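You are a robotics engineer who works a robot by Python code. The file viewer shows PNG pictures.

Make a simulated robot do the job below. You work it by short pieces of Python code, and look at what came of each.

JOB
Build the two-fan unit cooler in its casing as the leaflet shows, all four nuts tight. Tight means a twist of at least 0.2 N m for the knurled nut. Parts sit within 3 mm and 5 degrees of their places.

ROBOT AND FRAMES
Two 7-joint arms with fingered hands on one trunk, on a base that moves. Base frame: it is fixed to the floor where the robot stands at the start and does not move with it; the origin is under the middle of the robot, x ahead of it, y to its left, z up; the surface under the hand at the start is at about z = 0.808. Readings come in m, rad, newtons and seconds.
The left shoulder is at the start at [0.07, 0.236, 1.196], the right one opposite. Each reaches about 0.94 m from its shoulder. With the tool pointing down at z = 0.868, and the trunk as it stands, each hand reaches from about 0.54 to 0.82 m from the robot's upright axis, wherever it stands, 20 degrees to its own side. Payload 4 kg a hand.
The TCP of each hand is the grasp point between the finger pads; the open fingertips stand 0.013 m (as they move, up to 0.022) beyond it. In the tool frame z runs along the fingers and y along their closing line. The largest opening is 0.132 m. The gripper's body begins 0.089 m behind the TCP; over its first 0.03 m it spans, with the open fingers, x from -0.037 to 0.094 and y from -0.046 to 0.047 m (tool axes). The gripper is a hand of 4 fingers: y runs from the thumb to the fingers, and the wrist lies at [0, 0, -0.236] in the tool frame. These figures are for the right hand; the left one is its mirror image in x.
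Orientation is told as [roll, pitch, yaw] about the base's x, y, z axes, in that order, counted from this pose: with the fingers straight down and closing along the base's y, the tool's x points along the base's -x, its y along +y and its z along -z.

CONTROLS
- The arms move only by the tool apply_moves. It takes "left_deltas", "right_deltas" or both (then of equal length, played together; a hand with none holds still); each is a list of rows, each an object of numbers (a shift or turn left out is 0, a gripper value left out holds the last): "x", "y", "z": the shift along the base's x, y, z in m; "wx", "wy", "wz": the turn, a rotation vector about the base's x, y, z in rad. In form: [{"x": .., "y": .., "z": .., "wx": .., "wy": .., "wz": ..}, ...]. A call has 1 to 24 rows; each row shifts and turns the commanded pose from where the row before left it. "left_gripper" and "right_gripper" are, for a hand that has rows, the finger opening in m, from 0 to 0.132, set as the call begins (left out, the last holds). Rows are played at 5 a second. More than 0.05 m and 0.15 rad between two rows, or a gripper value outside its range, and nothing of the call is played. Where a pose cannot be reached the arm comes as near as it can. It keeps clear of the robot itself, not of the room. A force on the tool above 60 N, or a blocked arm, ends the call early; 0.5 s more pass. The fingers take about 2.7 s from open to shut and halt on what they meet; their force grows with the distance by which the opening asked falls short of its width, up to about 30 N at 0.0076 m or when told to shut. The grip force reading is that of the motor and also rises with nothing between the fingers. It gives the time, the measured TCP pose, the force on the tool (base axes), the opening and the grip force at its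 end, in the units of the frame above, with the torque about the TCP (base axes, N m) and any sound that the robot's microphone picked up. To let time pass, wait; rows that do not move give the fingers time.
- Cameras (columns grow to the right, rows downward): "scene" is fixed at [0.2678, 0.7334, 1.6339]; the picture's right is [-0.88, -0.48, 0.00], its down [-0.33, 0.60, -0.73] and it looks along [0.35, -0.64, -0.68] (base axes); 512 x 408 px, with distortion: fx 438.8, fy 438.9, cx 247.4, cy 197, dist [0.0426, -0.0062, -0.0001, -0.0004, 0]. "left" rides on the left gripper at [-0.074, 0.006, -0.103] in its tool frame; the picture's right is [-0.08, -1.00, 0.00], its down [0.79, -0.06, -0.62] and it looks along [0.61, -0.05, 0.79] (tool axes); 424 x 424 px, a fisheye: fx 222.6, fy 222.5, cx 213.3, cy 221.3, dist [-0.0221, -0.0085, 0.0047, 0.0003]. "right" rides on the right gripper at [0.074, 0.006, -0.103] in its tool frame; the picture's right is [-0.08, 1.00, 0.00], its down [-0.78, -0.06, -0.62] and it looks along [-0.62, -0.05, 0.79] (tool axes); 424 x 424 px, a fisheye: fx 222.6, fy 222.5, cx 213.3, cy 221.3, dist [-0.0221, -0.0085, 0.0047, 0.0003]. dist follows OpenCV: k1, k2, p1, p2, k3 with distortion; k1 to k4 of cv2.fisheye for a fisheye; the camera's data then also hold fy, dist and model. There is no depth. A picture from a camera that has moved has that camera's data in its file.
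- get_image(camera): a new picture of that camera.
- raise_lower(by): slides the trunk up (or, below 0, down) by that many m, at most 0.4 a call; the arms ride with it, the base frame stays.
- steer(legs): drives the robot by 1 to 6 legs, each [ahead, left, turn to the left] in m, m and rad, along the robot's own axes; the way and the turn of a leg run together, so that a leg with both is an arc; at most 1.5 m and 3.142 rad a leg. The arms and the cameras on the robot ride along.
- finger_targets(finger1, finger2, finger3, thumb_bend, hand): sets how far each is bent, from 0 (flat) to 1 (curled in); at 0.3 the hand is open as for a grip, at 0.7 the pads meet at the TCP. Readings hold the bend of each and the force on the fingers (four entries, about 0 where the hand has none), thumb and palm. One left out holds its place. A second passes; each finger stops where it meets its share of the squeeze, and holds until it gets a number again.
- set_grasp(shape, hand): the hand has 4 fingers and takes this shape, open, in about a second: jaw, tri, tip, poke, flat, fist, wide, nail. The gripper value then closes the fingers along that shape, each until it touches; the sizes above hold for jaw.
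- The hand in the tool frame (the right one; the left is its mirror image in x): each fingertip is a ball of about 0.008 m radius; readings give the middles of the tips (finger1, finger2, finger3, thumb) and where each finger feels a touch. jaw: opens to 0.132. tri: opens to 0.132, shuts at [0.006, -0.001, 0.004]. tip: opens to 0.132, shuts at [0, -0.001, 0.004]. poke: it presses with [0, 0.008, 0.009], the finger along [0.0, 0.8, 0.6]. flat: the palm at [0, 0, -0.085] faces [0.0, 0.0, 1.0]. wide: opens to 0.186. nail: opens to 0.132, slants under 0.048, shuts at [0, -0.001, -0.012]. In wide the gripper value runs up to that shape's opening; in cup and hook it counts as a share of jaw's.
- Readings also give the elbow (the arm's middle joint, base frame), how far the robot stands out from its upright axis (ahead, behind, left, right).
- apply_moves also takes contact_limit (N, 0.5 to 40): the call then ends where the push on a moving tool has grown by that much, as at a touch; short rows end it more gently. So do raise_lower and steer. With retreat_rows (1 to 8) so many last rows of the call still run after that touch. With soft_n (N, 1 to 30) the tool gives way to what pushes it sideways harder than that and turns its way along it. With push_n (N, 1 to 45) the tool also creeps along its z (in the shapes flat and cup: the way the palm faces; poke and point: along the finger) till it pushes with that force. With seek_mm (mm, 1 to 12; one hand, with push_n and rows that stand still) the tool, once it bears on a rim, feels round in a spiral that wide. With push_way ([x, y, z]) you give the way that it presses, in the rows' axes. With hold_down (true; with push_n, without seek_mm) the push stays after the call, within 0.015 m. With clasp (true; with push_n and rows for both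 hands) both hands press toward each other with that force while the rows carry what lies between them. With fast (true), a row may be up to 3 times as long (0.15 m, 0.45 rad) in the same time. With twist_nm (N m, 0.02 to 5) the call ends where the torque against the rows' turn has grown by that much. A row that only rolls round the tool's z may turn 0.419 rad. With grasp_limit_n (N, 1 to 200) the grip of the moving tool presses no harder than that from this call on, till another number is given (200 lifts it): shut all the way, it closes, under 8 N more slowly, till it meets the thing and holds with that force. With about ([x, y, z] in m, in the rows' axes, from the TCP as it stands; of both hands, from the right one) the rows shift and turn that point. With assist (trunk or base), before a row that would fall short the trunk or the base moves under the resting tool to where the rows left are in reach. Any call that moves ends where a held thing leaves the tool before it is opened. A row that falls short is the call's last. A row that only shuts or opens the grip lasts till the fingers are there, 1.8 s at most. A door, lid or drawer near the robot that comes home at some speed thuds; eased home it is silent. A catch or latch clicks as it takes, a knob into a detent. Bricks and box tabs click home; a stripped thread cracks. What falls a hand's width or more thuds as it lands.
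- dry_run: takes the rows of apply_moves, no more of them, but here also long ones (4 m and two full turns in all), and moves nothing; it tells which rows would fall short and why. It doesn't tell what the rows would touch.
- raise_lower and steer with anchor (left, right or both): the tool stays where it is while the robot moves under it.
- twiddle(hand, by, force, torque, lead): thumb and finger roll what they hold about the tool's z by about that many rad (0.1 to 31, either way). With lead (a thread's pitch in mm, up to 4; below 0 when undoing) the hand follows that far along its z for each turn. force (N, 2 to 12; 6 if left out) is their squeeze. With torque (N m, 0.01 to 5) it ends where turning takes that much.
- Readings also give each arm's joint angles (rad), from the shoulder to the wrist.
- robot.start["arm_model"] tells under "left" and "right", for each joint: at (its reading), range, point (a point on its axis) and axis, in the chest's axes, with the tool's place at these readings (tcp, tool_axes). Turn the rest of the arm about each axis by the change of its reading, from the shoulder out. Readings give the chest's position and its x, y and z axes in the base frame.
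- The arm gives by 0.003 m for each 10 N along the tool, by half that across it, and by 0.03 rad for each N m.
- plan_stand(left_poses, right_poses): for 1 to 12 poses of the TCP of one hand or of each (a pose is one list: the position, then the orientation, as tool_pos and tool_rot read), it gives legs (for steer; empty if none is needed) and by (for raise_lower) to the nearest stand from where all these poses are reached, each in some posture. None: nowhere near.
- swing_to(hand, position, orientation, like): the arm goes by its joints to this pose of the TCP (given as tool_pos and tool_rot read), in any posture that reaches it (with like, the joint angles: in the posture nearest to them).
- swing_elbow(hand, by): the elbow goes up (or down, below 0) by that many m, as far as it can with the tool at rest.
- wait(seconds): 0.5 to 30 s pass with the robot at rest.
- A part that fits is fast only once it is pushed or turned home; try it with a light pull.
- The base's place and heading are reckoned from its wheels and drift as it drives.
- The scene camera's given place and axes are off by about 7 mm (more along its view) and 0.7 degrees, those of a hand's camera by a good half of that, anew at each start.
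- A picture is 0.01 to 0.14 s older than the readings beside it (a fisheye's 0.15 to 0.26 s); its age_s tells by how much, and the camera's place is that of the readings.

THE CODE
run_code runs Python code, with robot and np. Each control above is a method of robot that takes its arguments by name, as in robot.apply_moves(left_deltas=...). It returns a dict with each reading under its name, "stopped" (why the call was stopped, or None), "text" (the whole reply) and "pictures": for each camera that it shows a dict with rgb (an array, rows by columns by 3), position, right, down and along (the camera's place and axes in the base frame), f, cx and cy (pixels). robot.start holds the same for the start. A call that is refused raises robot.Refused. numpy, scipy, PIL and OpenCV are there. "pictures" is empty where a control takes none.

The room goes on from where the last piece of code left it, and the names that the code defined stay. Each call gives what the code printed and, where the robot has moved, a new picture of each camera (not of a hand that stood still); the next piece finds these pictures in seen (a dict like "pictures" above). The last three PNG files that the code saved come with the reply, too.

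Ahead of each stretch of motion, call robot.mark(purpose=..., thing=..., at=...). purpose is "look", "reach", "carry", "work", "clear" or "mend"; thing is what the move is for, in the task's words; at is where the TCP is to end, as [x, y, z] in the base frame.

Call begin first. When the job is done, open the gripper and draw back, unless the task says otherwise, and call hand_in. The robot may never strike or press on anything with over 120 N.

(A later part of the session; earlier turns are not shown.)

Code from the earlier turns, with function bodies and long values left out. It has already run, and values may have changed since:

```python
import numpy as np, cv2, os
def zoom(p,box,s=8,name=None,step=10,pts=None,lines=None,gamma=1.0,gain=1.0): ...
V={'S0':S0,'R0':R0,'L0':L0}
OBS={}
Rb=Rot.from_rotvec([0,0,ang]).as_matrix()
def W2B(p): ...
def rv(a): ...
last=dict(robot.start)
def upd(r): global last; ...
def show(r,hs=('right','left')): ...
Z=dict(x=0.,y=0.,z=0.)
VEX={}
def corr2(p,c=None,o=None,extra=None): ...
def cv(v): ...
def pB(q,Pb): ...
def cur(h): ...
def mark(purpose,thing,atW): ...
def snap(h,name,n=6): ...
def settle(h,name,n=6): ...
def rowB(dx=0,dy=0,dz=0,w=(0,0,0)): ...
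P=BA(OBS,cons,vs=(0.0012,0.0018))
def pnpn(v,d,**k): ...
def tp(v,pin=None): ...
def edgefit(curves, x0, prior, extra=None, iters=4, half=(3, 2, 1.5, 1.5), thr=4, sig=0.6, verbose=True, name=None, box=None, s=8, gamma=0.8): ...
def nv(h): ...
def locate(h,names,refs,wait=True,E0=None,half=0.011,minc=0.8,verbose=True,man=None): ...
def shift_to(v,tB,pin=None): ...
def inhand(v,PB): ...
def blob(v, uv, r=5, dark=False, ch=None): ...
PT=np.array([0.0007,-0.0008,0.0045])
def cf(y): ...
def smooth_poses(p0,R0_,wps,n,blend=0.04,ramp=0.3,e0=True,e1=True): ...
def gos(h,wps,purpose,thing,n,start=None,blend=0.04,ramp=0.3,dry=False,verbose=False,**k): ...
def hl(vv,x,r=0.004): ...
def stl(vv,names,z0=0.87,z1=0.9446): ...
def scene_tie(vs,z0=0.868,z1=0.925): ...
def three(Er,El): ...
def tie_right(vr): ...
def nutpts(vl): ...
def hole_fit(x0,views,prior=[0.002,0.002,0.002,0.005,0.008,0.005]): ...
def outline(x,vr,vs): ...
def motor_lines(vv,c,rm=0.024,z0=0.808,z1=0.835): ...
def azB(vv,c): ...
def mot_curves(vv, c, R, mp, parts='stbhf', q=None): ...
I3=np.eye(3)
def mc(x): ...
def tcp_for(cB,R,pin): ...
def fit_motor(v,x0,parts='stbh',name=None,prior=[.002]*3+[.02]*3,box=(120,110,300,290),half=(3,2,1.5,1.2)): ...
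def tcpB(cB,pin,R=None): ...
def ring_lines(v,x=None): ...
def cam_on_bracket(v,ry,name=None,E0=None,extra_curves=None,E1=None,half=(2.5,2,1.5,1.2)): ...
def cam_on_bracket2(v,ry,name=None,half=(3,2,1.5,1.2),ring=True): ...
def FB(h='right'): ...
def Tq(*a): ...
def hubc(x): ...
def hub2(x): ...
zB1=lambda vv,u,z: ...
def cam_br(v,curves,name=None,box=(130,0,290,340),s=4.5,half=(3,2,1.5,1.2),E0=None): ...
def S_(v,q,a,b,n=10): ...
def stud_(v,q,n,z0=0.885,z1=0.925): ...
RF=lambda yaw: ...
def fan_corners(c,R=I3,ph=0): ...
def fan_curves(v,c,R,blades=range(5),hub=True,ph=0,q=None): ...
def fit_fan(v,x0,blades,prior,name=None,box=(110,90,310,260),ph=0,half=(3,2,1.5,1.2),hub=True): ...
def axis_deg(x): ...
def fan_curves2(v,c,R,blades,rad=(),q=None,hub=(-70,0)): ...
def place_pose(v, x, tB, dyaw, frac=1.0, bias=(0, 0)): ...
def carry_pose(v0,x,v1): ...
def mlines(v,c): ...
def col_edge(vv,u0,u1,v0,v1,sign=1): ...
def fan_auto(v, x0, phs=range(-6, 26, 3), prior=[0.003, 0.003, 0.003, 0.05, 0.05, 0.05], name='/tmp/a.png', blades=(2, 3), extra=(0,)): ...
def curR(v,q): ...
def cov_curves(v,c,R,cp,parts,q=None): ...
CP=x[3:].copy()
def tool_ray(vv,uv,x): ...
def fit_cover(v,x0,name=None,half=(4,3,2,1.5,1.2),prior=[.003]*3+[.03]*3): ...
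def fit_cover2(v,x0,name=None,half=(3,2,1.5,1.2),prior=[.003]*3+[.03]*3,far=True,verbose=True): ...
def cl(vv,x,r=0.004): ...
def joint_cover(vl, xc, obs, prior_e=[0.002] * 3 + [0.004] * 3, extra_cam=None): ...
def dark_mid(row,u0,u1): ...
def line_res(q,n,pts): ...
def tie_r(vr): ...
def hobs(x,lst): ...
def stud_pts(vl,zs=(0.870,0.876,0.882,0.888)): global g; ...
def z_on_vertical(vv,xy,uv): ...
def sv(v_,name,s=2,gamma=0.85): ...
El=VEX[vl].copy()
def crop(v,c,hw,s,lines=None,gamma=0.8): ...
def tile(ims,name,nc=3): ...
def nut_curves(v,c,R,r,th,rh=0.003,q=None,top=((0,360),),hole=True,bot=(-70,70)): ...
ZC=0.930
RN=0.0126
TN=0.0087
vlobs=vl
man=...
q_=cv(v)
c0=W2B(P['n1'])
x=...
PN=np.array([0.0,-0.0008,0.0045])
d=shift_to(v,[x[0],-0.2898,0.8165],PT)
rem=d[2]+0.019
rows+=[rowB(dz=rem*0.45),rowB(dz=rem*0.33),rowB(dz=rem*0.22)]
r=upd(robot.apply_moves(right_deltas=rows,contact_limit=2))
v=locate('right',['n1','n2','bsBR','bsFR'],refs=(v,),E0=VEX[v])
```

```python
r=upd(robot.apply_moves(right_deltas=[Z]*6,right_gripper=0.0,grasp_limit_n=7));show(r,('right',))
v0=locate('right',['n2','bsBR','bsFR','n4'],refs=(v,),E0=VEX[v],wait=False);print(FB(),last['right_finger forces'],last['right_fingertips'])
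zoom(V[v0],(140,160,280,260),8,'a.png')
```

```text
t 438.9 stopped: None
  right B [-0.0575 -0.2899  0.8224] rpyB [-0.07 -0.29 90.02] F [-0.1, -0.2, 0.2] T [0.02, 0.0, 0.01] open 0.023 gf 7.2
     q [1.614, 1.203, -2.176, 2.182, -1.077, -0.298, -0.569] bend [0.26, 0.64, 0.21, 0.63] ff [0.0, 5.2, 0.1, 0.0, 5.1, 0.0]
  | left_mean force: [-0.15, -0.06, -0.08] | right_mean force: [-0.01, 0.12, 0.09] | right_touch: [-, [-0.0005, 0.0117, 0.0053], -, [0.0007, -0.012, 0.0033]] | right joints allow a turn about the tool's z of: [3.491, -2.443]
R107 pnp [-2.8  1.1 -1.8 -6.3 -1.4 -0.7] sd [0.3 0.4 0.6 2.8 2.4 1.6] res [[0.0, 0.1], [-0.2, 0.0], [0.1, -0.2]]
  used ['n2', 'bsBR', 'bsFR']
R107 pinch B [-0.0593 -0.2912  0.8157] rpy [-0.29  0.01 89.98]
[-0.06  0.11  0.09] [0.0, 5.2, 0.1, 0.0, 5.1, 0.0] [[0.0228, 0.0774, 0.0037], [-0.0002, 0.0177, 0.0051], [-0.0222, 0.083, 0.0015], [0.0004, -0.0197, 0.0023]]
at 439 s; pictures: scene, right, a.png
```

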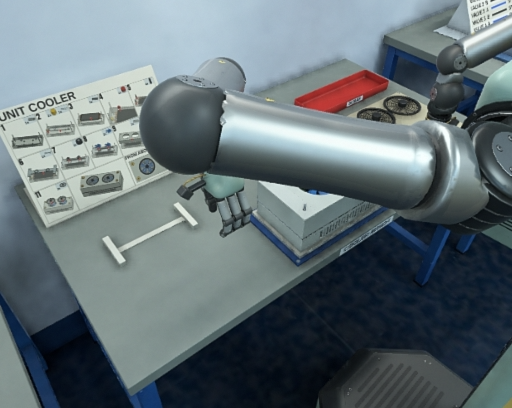

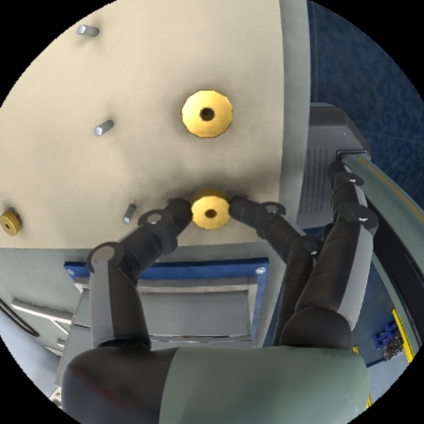

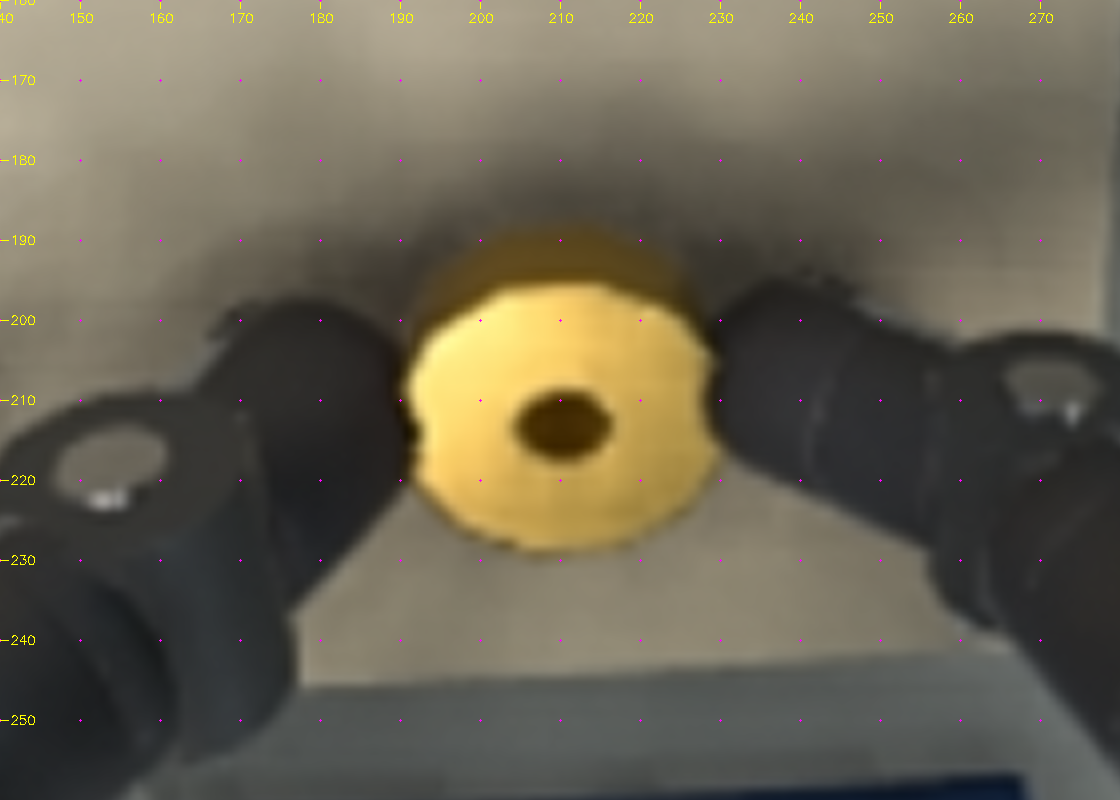

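```python
def fit_nut(v,x0,prior=(0.002,0.002,0.001,0.03,0.03,0.001),name='a.png',box=(160,170,260,245),top=((-65,65),(115,245))):
    q_=cv(v)
    x=edgefit(lambda x:nut_curves(v,x[:3],rv(x[3:]),RN,TN,0.0033,q=q_,top=top,bot=(-55,55)),x0,prior,name=name,box={v:box},s=10,half=(2.5,1.5,1.2,1.2))
    print('  nut top',x[:3].round(4),'tilt deg',np.degrees(x[3:5]).round(1),'in hand',(inhand(v,x[:3])*1000).round(1));return x
xn=fit_nut(v0,np.r_[W2B(P['n1']),0,0,0],prior=(0.002,0.002,0.0003,0.02,0.02,0.001))
def stB(n): return W2B(P['st'+n])
def carry_nut(n,v0,xn,zh=0.966,nrows=22,**k):
    p,R=cur('right');s=stB(n);pin=inhand(v0,xn[:3]);c=W2B(p+R@pin)
    mid=[c[0]+(s[0]-c[0])*0.15+ (0.01 if c[0]<0 else 0),min(c[1]+0.04,-0.27),0.982]
    wps=[(p+np.array([0,0,0.035]),R),tcpB(mid,pin),tcpB([s[0],s[1]-0.025,0.985],pin),tcpB([s[0],s[1],zh],pin)]
    return gos('right',wps,'carry','knurled nut',nrows,blend=0.035,**k)
rows=carry_nut('BL',v0,xn,dry=True,verbose=True)
```

```text
x [ -59.8 -289.5  819.   -27.5  -32.7   -0. ] sd [ 0.1  0.5  0.8 16.7 24.   1. ]
 per curve (n,mean,rms) [(12, 0.05, 0.31), (13, -0.44, 0.5), (16, 0.27, 0.36), (14, -0.34, 0.54)]
  nut top [-0.0598 -0.2895  0.819 ] tilt deg [-1.6 -1.9] in hand [-1.  -0.4  1.2]
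(22, np.float64(0.0365), np.float64(0.001))
[[-0.058 -0.29   0.827]
 [-0.058 -0.29   0.839]
 [-0.055 -0.288  0.86 ]
 [-0.051 -0.286  0.886]
 [-0.044 -0.281  0.917]
 [-0.037 -0.276  0.951]
 [-0.029 -0.261  0.976]
 [-0.022 -0.232  0.983]
 [-0.014 -0.196  0.984]
 [-0.007 -0.161  0.984]
 [ 0.001 -0.125  0.984]
 [ 0.009 -0.089  0.985]
 [ 0.016 -0.053  0.985]
 [ 0.024 -0.017  0.985]
 [ 0.031  0.018  0.985]
 [ 0.039  0.054  0.986]
 [ 0.046  0.089  0.986]
 [ 0.053  0.12   0.986]
 [ 0.057  0.145  0.982]
 [ 0.06   0.164  0.977]
 [ 0.06   0.174  0.97 ]
 [ 0.06   0.177  0.967]]
every row is in reach
right fingertips at the last pose, as now bent (base frame): [[0.53, 0.003, 0.965], [0.594, -0.001, 0.964], [0.544, 0.047, 0.968], [0.628, -0.016, 0.966]]
at 439 s; pictures: scene, a.png
```

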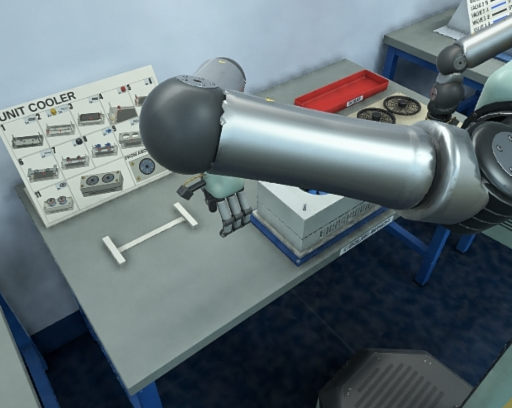

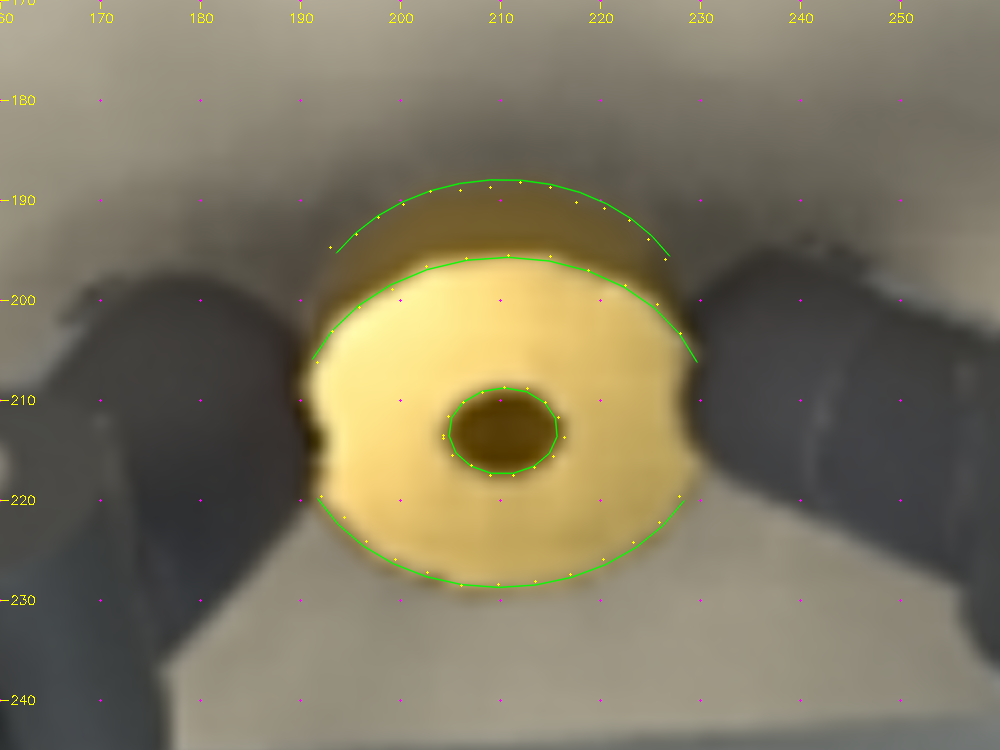

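```python
r=carry_nut('BL',v0,xn,nrows=23)
vl=nv('left');settle('left',vl);VEX[vl]=VEX[vlobs].copy()
v=nv('right');snap('right',v);VEX[v]=VEX['R73'].copy()
print(last['right_fingertips'],last['right_finger forces'])
zoom(V[v],(130,130,330,270),5.5,'a.png');zoom(V[vl],(130,270,290,345),8,'b.png')
```

```text
(23, np.float64(0.035), np.float64(0.001))
t 444.5 stopped: None
  right B [0.0607 0.1772 0.9693] rpyB [ 0.04  0.26 90.08] F [-0.3, -0.7, 0.0] T [-0.01, 0.0, 0.02] open 0.0229 gf 7.2
     q [1.854, -0.211, -1.993, 1.262, -1.19, 0.405, 0.024] bend [0.26, 0.64, 0.26, 0.63] ff [0.0, 4.9, 0.0, 0.0, 5.0, 0.1]
  | right_touch: [-, [-0.0015, 0.0126, 0.005], -, [0.001, -0.013, 0.0024]] | right joints allow a turn about the tool's z of: [3.142, -2.094]
[[0.0228, 0.0774, 0.0037], [-0.0002, 0.0177, 0.0051], [-0.0226, 0.0786, 0.0037], [0.0002, -0.0193, 0.0032]] [0.1, 4.8, 0.0, 0.1, 4.9, 0.1]
at 445 s; pictures: scene, right, a.png, b.png
```

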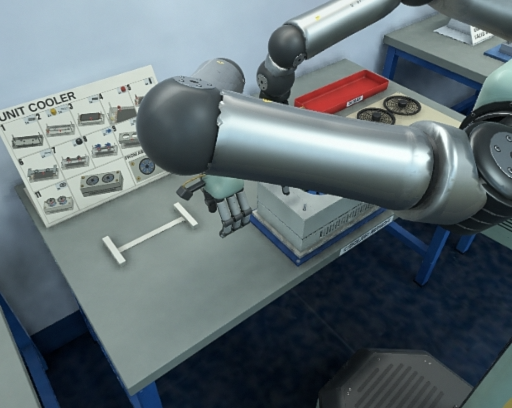

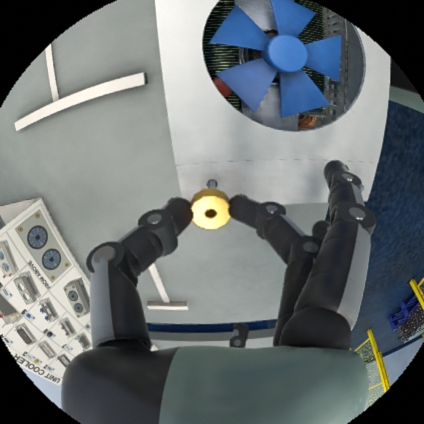

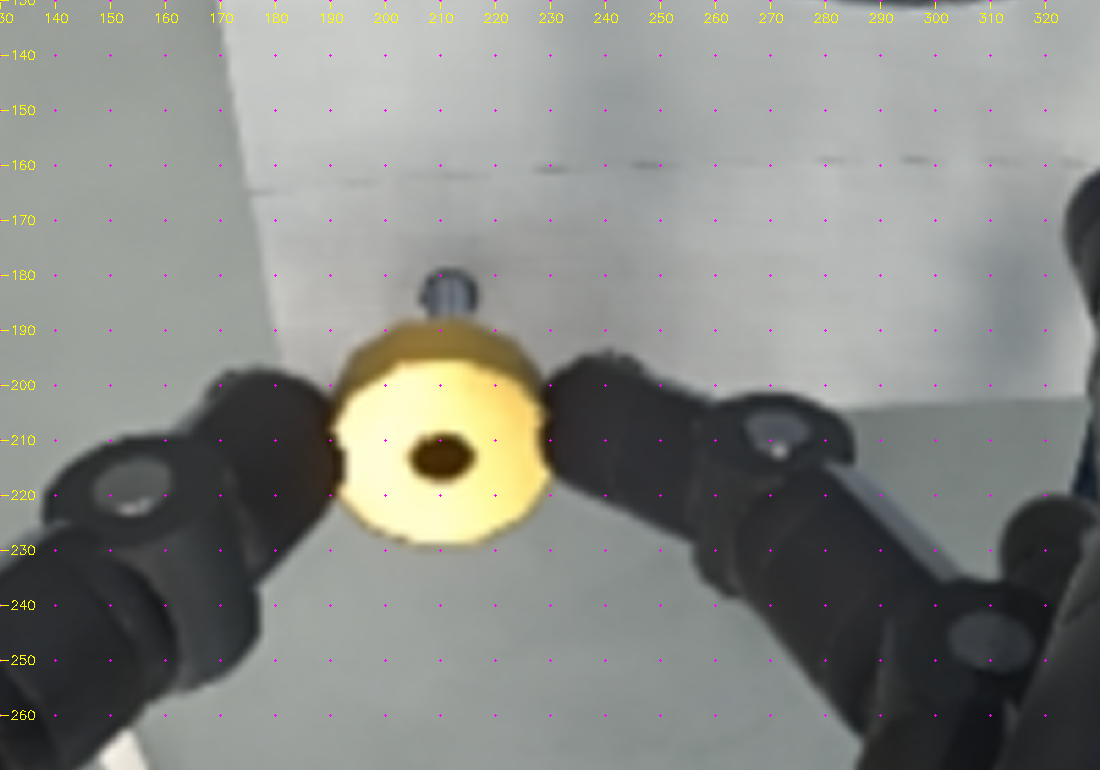

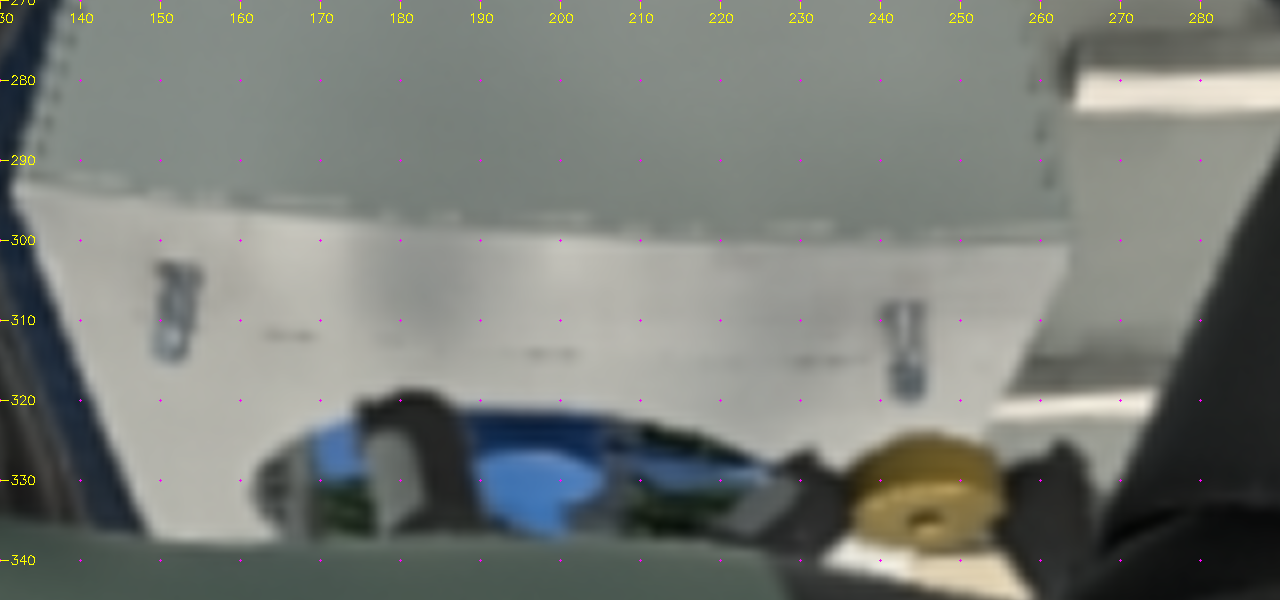

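```python
XC=np.array([-0.0003,-0.0004,ZC])
def cam_cov(v,parts,studs=(),name=None,box=None,s=4,E0=None,pr=(0.002,0.003)):
    def cu(e):
        q=corr2(V[v],extra=e);o=cov_curves(v,XC,I3,CP,parts,q=q)
        for n,z0,z1 in studs: o+=stud_(v,q,'st'+n,z0,z1)
        return o
    VEX[v]=edgefit(cu,VEX[v].copy() if E0 is None else E0,[pr[0]]*3+[pr[1]]*3,half=(4,2.5,1.5,1.2),thr=3,name=name,box={v:box} if box else None,s=s)
cam_cov(v,[('side',1,0.02,0.19),('side',-1,0.05,0.19),('end',1,-0.04,0.01),('hole',1,-20,200,40)],name='a.png',box=(150,0,400,220))
tp(v)
cam_cov(vl,[('side',1,0.14,0.195),('side',-1,0.1,0.195),('end',1,-0.08,0.08),('hole',1,100,170,8)],studs=[('BL',0.933,0.943),('FL',0.933,0.943)],name='b.png',box=(120,280,280,345),s=8)
zoom(V[vl],(220,300,272,345),22,'c.png',gamma=0.7)
```

```text
x [-1.6 -1.   0.3  1.8 -3.4 -1.6] sd [0.5 0.5 0.3 2.8 2.8 2.1]
 per curve (n,mean,rms) [(10, 0.06, 0.21), (11, -0.0, 0.36), (12, 0.27, 0.43), (40, 0.07, 0.17)]
R108 pinch B [0.0607 0.1752 0.9652] rpy [-0.07  0.1  89.99]
x [-1.1 -0.5 -0.1 -0.9 -4.   3.5] sd [1.3 0.8 0.8 2.8 2.4 4.7]
 per curve (n,mean,rms) [(12, 0.17, 0.37), (12, -0.32, 0.34), (12, -0.22, 0.4), (8, 0.17, 0.53), (7, 0.19, 0.23), (8, 0.1, 0.2), (8, -0.1, 0.13), (8, -0.33, 0.35)]
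at 445 s; pictures: a.png, b.png, c.png
```

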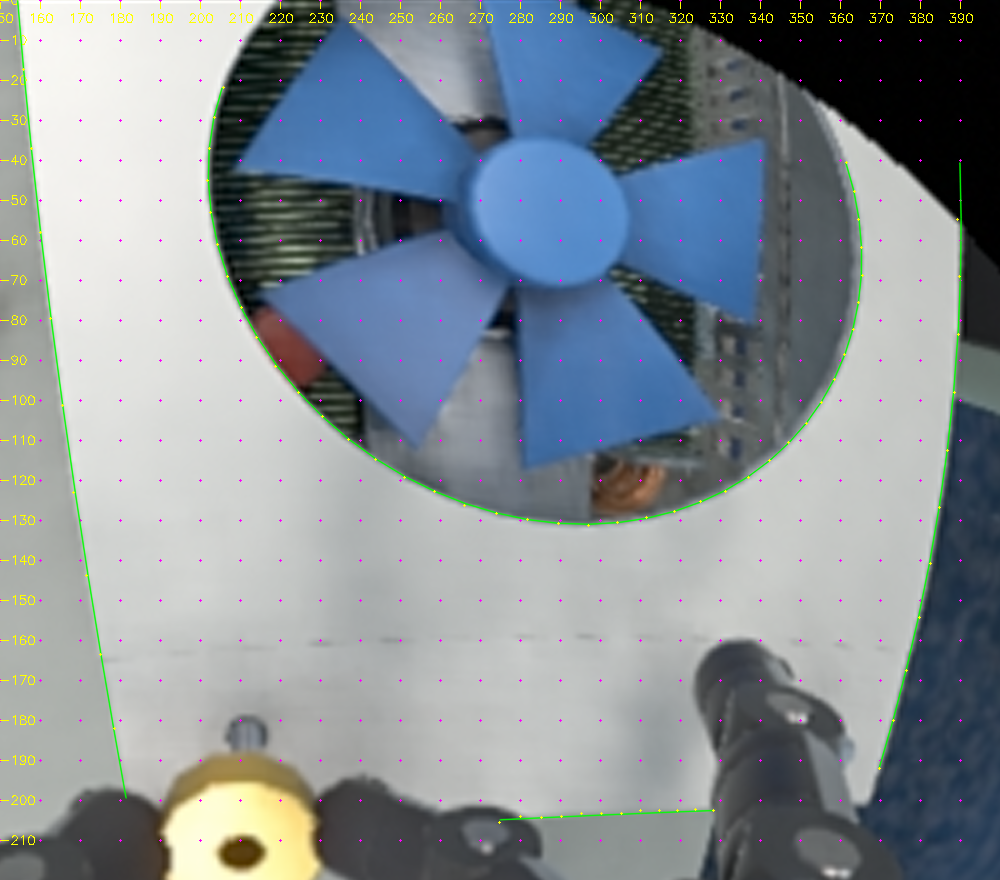

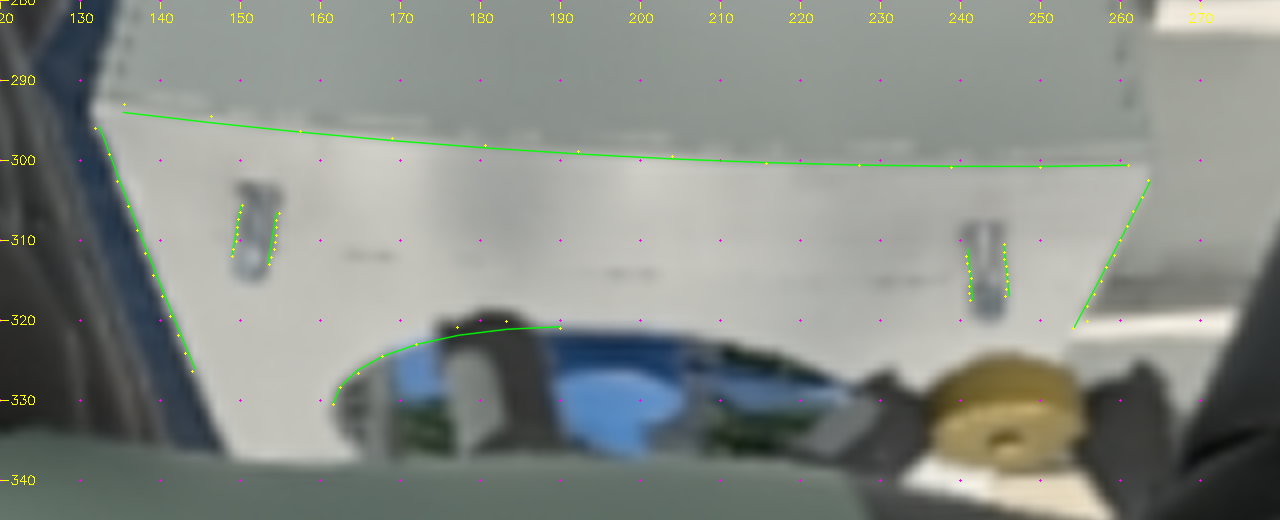

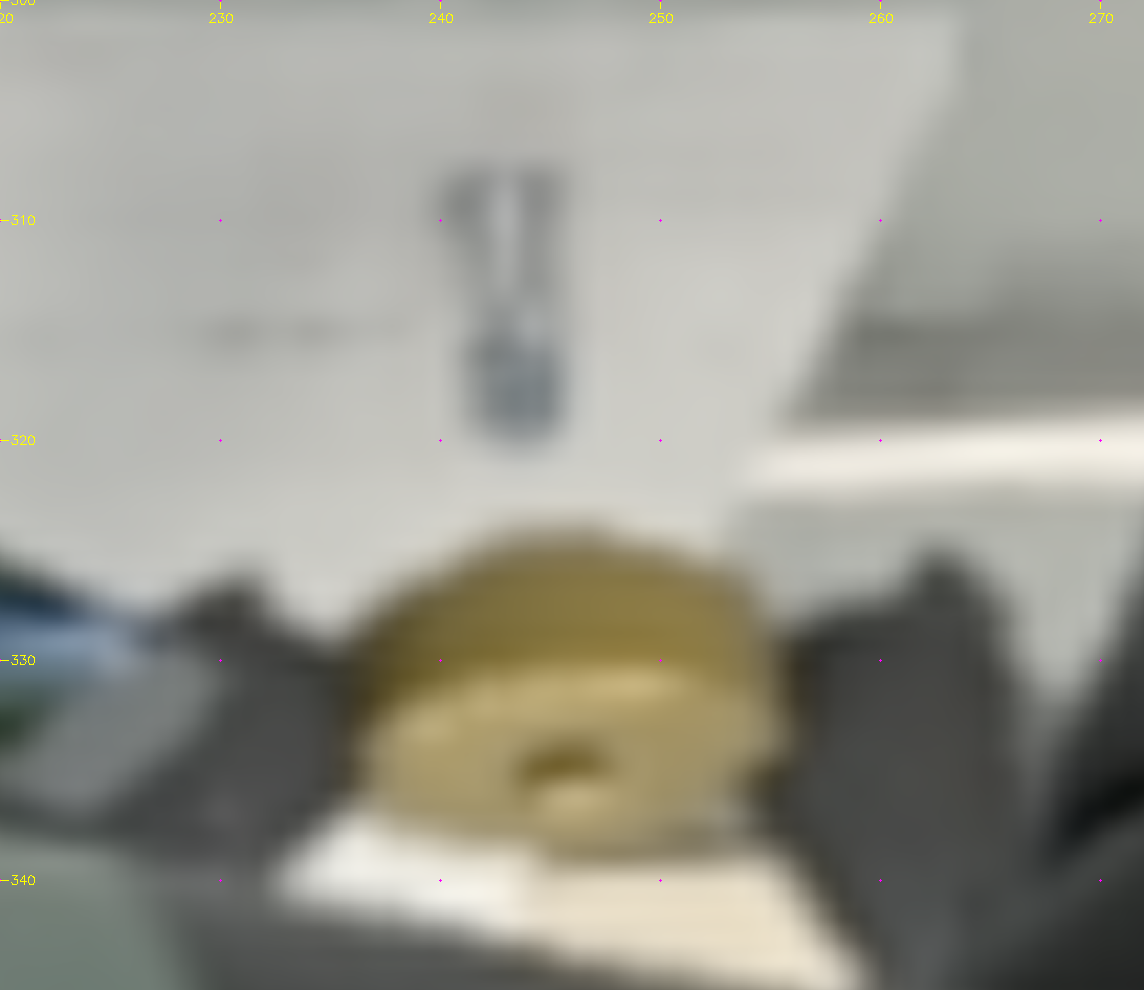

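```python
qr,ql=cv(v),cv(vl)
x0=carry_pose(v0,xn,v);x0[3:]=0
def cu(x):
    R=rv(x[3:6]);return nut_curves(v,x[:3],R,x[6],x[7],0.0034,q=qr,top=((-65,65),(115,245)),bot=(-60,60))+nut_curves(vl,x[:3],R,x[6],x[7],q=ql,top=((-70,70),(150,215)),hole=False,bot=(-75,75))
x=edgefit(cu,np.r_[x0,0.0124,0.0085],[0.002,0.002,0.002,0.05,0.05,0.001,0.001,0.001],name='a.png',box={v:(180,170,240,235),vl:(220,300,272,345)},s=14,half=(2.5,1.5,1.2,1.2))
print(np.degrees(x[3:5]),inhand(v,x[:3]),x[:3]-stB('BL'))
# where the stud's foot is seen
print(pB(qr,np.array([[*stB('BL')[:2],ZC]])),blob(v,(211.5,183.5),r=5,dark=True))
```

```text
x [ 60.4 177.  968.4 -58.  -35.9   0.   12.7   8.5] sd [ 0.1  0.1  0.2 16.2 17.7  1.   0.1  0.3]
 per curve (n,mean,rms) [(12, 0.07, 0.39), (13, -0.04, 0.32), (16, 0.06, 0.19), (14, -0.02, 0.22), (13, 0.1, 0.16), (6, 0.58, 0.83), (14, 0.01, 0.33)]
[-3.3257 -2.0562] [-0.0011 -0.0004  0.0013] [ 0.0002 -0.0014  0.0237]
[[211.344  184.8454]] (np.float64(211.43), np.float64(182.28))
at 445 s; pictures: a.png
```

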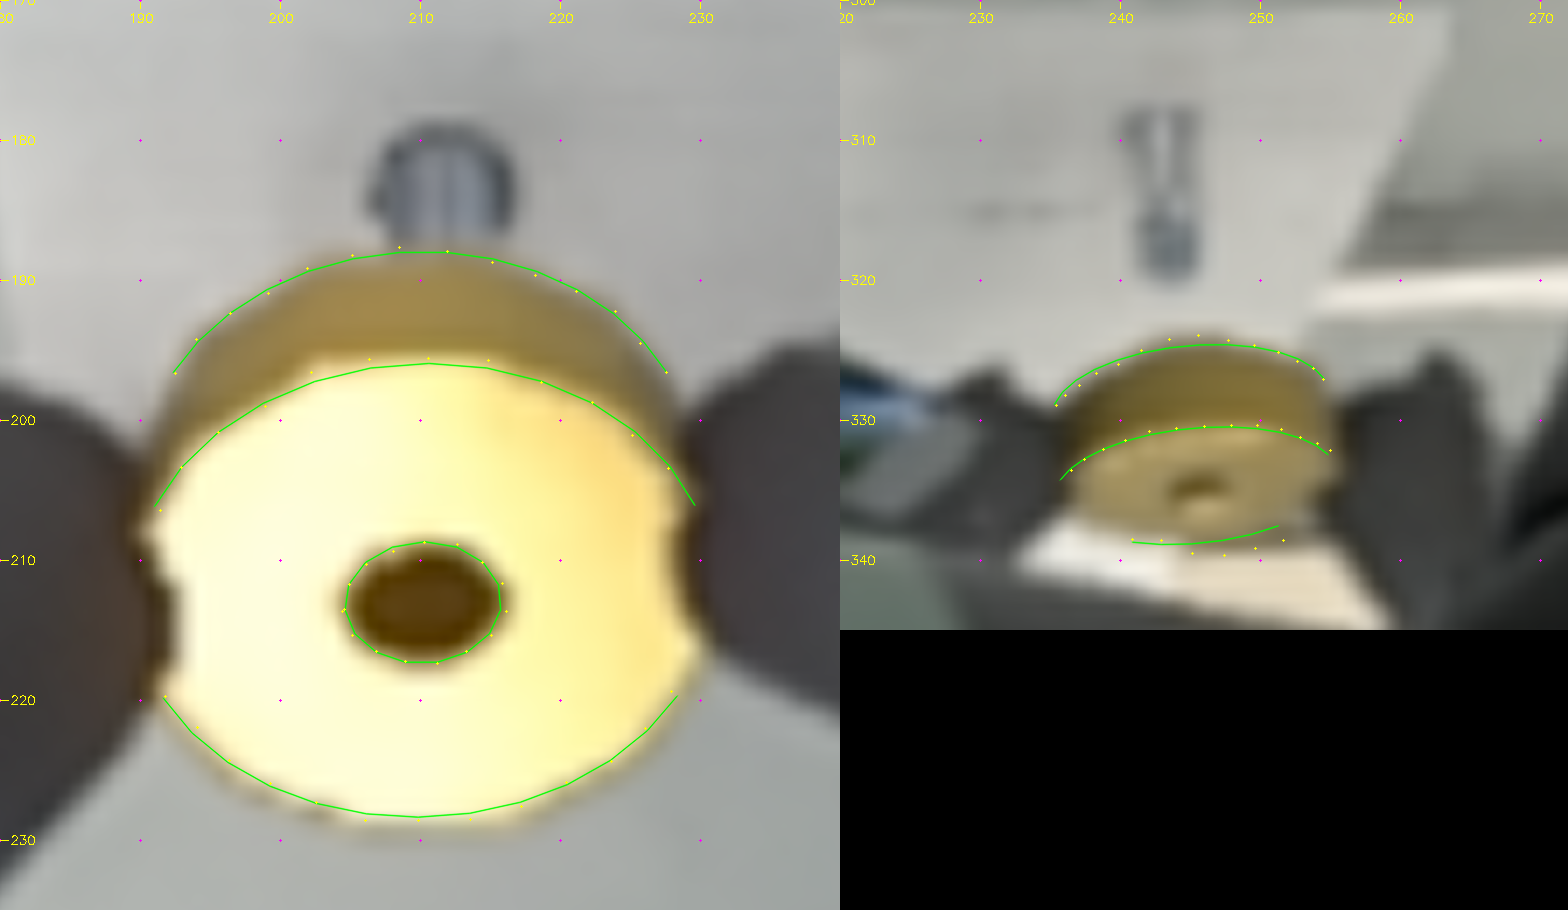

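```python
xn=x[:6].copy();v1=v;RN=0.0127;TN=0.0085
p,R=cur('right')
mark('carry','knurled nut',p+Rb@np.array([-0.0002,0.0008,-0.016]))
rows=[rowB(-0.0002,0.0008,-0.004),rowB(dz=-0.004),rowB(dz=-0.002)]+[rowB(dz=-0.0012)]*8
r=upd(robot.apply_moves(right_deltas=rows,contact_limit=2.5));show(r,('right',))
def look2(parts=None):
    global vl,v
    vl=nv('left');settle('left',vl);VEX[vl]=El.copy()
    vp=v;v=nv('right');snap('right',v);VEX[v]=VEX[vp].copy()
    print(FB(),last['right_finger forces'],last['right_fingertips'])
El=VEX[vl].copy();look2();tp(v)
zoom(V[v],(160,160,260,245),10,'a.png');zoom(V[vl],(220,295,272,340),20,'b.png',gamma=0.7)
```

```text
t 447.5 stopped: None
  right B [0.0591 0.1779 0.9472] rpyB [ 0.29  0.35 90.07] F [0.7, -0.1, -0.2] T [-0.01, -0.02, 0.01] open 0.023 gf 6.9
     q [1.815, -0.22, -2.012, 1.25, -1.171, 0.379, 0.024] bend [0.26, 0.64, 0.27, 0.63] ff [0.1, 5.5, 0.1, 0.0, 5.5, 0.0]
  | right_touch: [-, [0.0, 0.0129, 0.0037], -, [0.0019, -0.0118, 0.0033]] | right joints allow a turn about the tool's z of: [3.142, -2.094]
[ 0.36 -0.27 -0.35] [0.0, 5.5, 0.0, 0.0, 5.5, 0.0] [[0.0228, 0.0774, 0.0037], [-0.0002, 0.0177, 0.0051], [-0.0231, 0.0769, 0.0042], [0.0001, -0.0196, 0.0028]]
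R109 pinch B [0.0592 0.176  0.9434] rpy [ 0.16  0.17 89.97]
at 448 s; pictures: scene, right, a.png, b.png
```

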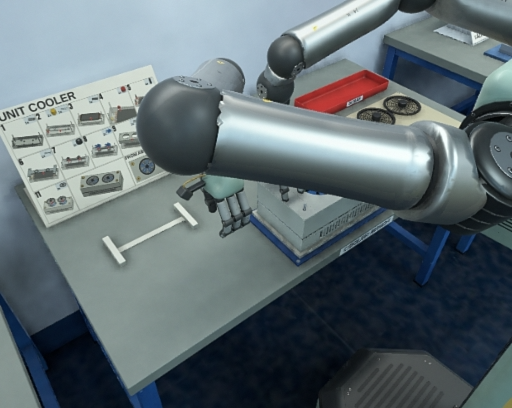

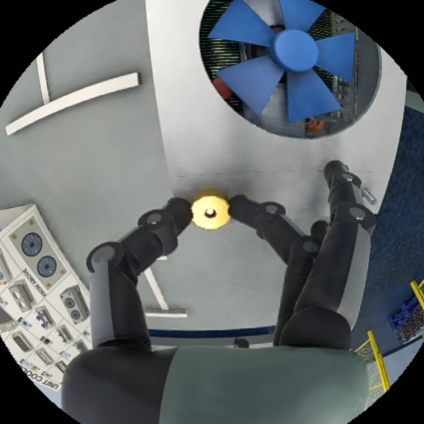

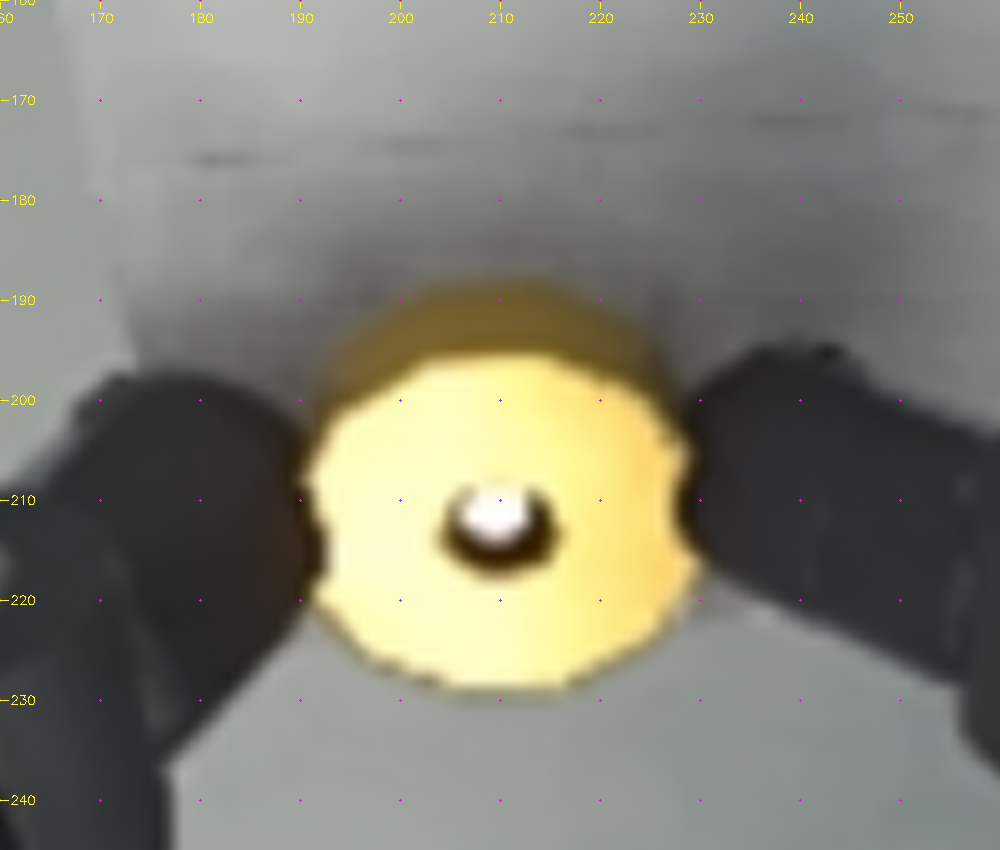

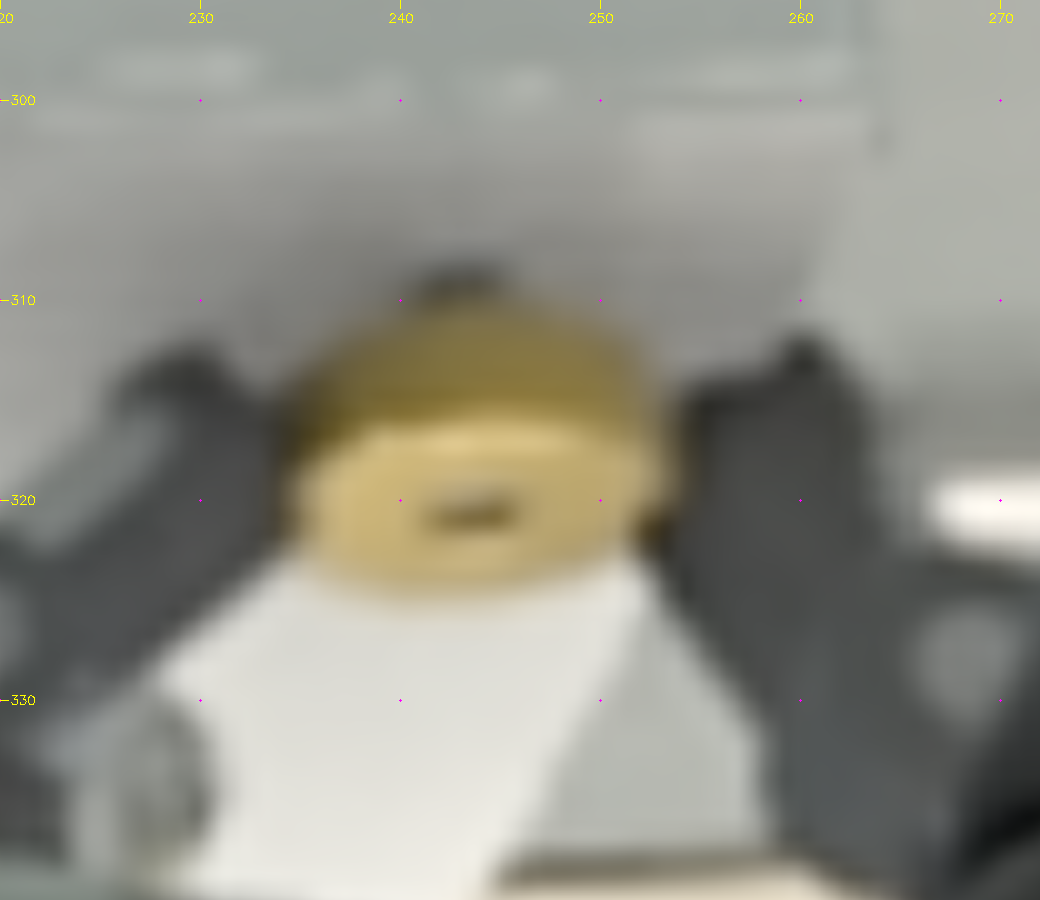

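```python
rows=[rowB(dz=-0.0008)]*6
r=upd(robot.apply_moves(right_deltas=rows,contact_limit=2.5));show(r,('right',))
look2();tp(v)
zoom(V[v],(160,160,260,245),10,'a.png');zoom(V[vl],(220,295,272,340),20,'b.png',gamma=0.7)
```

```text
t 449.4 stopped: stopped in row 4 (right hand): the force on the tool changed by as much as was asked; the commanded pose now lies on the row's line, as far along as the tool got
  right B [0.0595 0.1775 0.9465] rpyB [ 0.18  0.26 89.94] F [-1.5, -0.2, 0.6] T [-0.01, 0.02, 0.03] open 0.023 gf 7.0
     q [1.812, -0.222, -2.014, 1.244, -1.169, 0.379, 0.023] bend [0.26, 0.65, 0.27, 0.63] ff [0.1, 6.7, 0.0, 0.0, 5.2, 0.0]
  | right_touch: [-, [-0.0009, 0.012, 0.0034], -, [0.0007, -0.0121, 0.0036]] | right joints allow a turn about the tool's z of: [3.142, -2.094] | stopped in row 4 (right hand): the force on the tool changed by as much as was asked; the commanded pose now lies on the row's line, as far along as the tool got
[-1.32 -1.58  0.57] [0.0, 6.9, 0.0, 0.0, 5.2, 0.0] [[0.0228, 0.0774, 0.0037], [0.0001, 0.0179, 0.0042], [-0.0231, 0.0769, 0.0042], [0.0001, -0.0196, 0.0028]]
R110 pinch B [0.0597 0.1756 0.9426] rpy [ 0.04  0.07 89.85]
at 450 s; pictures: scene, a.png, b.png
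```

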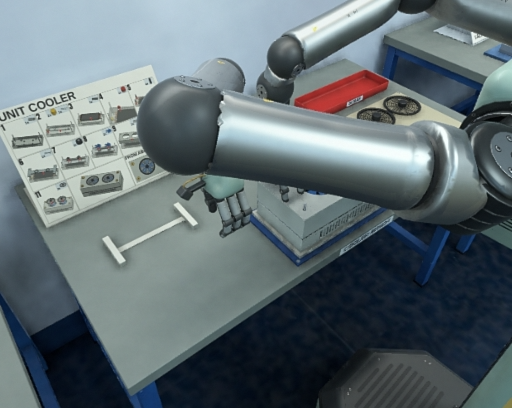

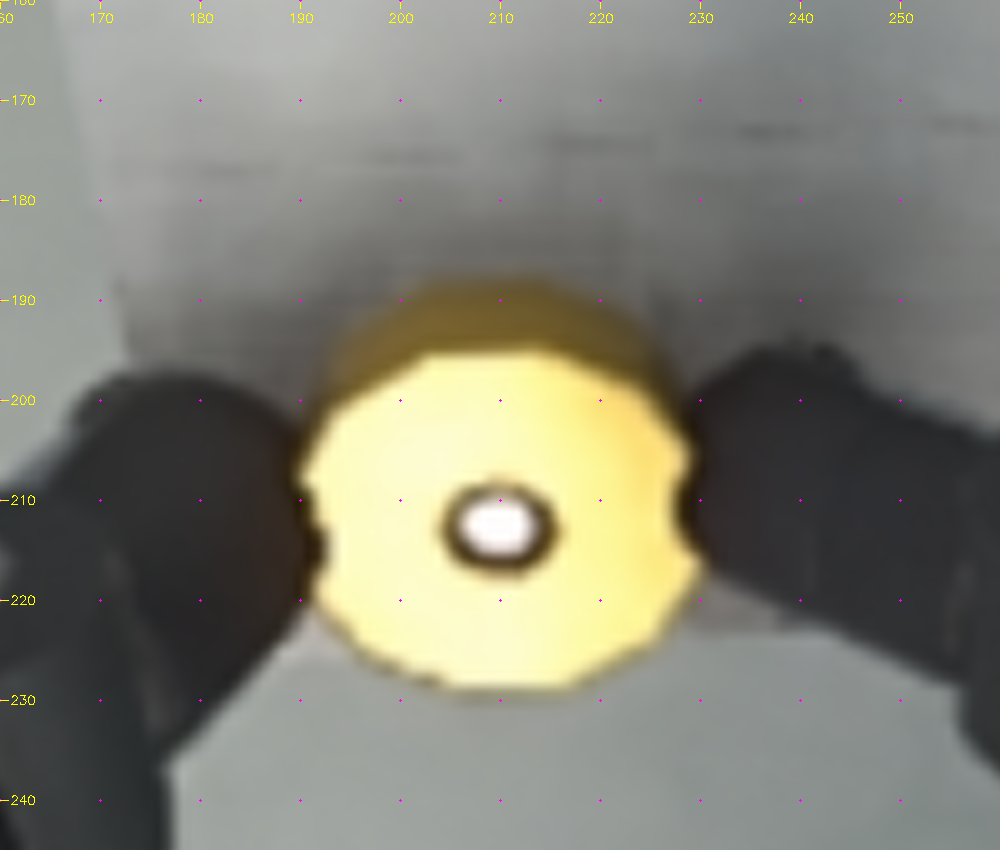

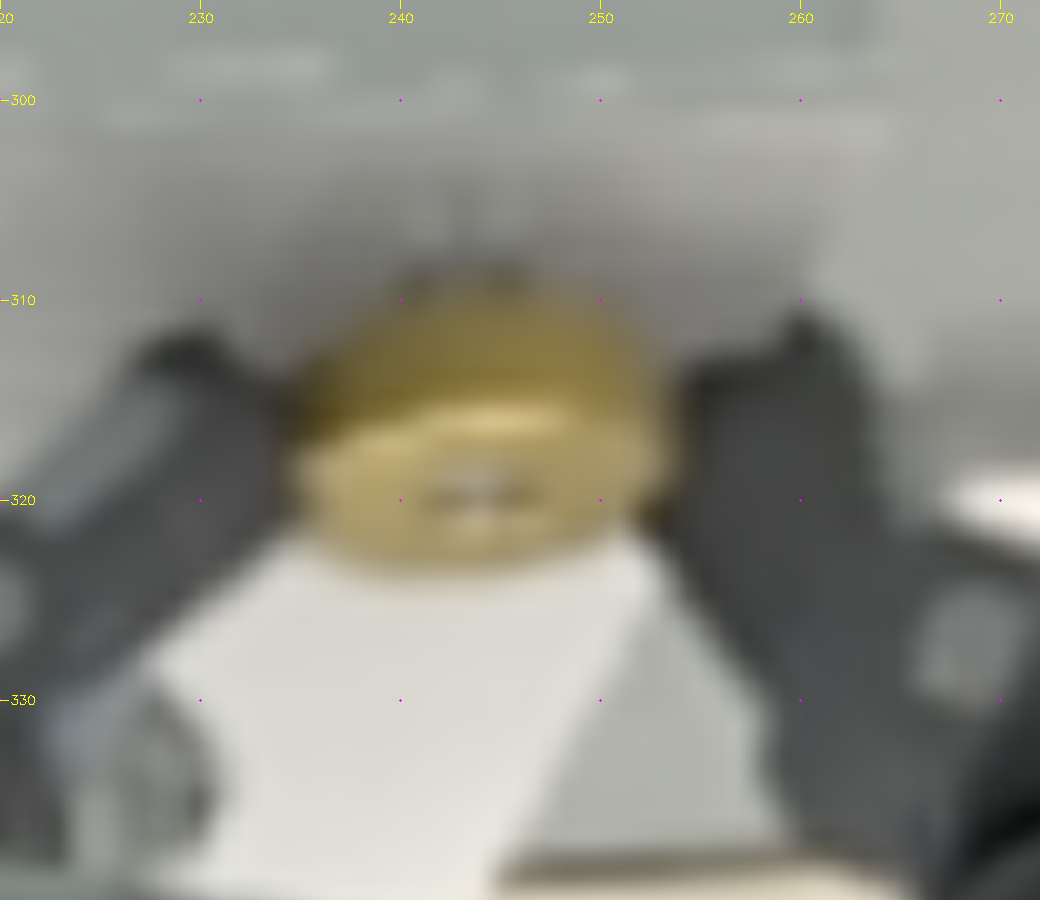

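```python
p,R=cur('right')
mark('work','knurled nut',p+np.array([0,0,-0.003]))
r=upd(robot.twiddle(hand='right',by=12.5,lead=1.0,torque=0.3,force=6));show(r,('right',))
look2();tp(v)
zoom(V[v],(160,160,260,245),10,'a.png');zoom(V[vl],(220,295,272,340),20,'b.png',gamma=0.7)
```

```text
t 499.6 stopped: None
  right B [0.0618 0.1789 0.9454] rpyB [-0.16  0.32 93.29] F [0.4, -0.2, -0.3] T [0.0, -0.01, 0.01] open 0.0306 gf 0.0
     q [1.826, -0.229, -2.039, 1.255, -1.145, 0.391, -0.016] bend [0.01, 0.6, 0.0, 0.61] ff [0.0, 0.0, 0.1, 0.0, 0.0, 0.0]
  | left_mean force: [-0.11, -0.09, 0.07] | right_mean force: [0.16, 0.01, -0.04] | fingers rolled: 12.497 | strokes: 6
[-0.23  0.05 -0.44] [0.0, 0.0, 0.1, 0.0, 0.0, 0.0] [[0.0227, 0.1031, -0.0127], [0.0, 0.0233, 0.0058], [-0.0234, 0.1028, -0.0124], [0.0003, -0.0257, 0.0042]]
R111 pinch B [0.0619 0.1771 0.9415] rpy [-0.3   0.16 93.2 ]
at 500 s; pictures: scene, right, a.png, b.png
```

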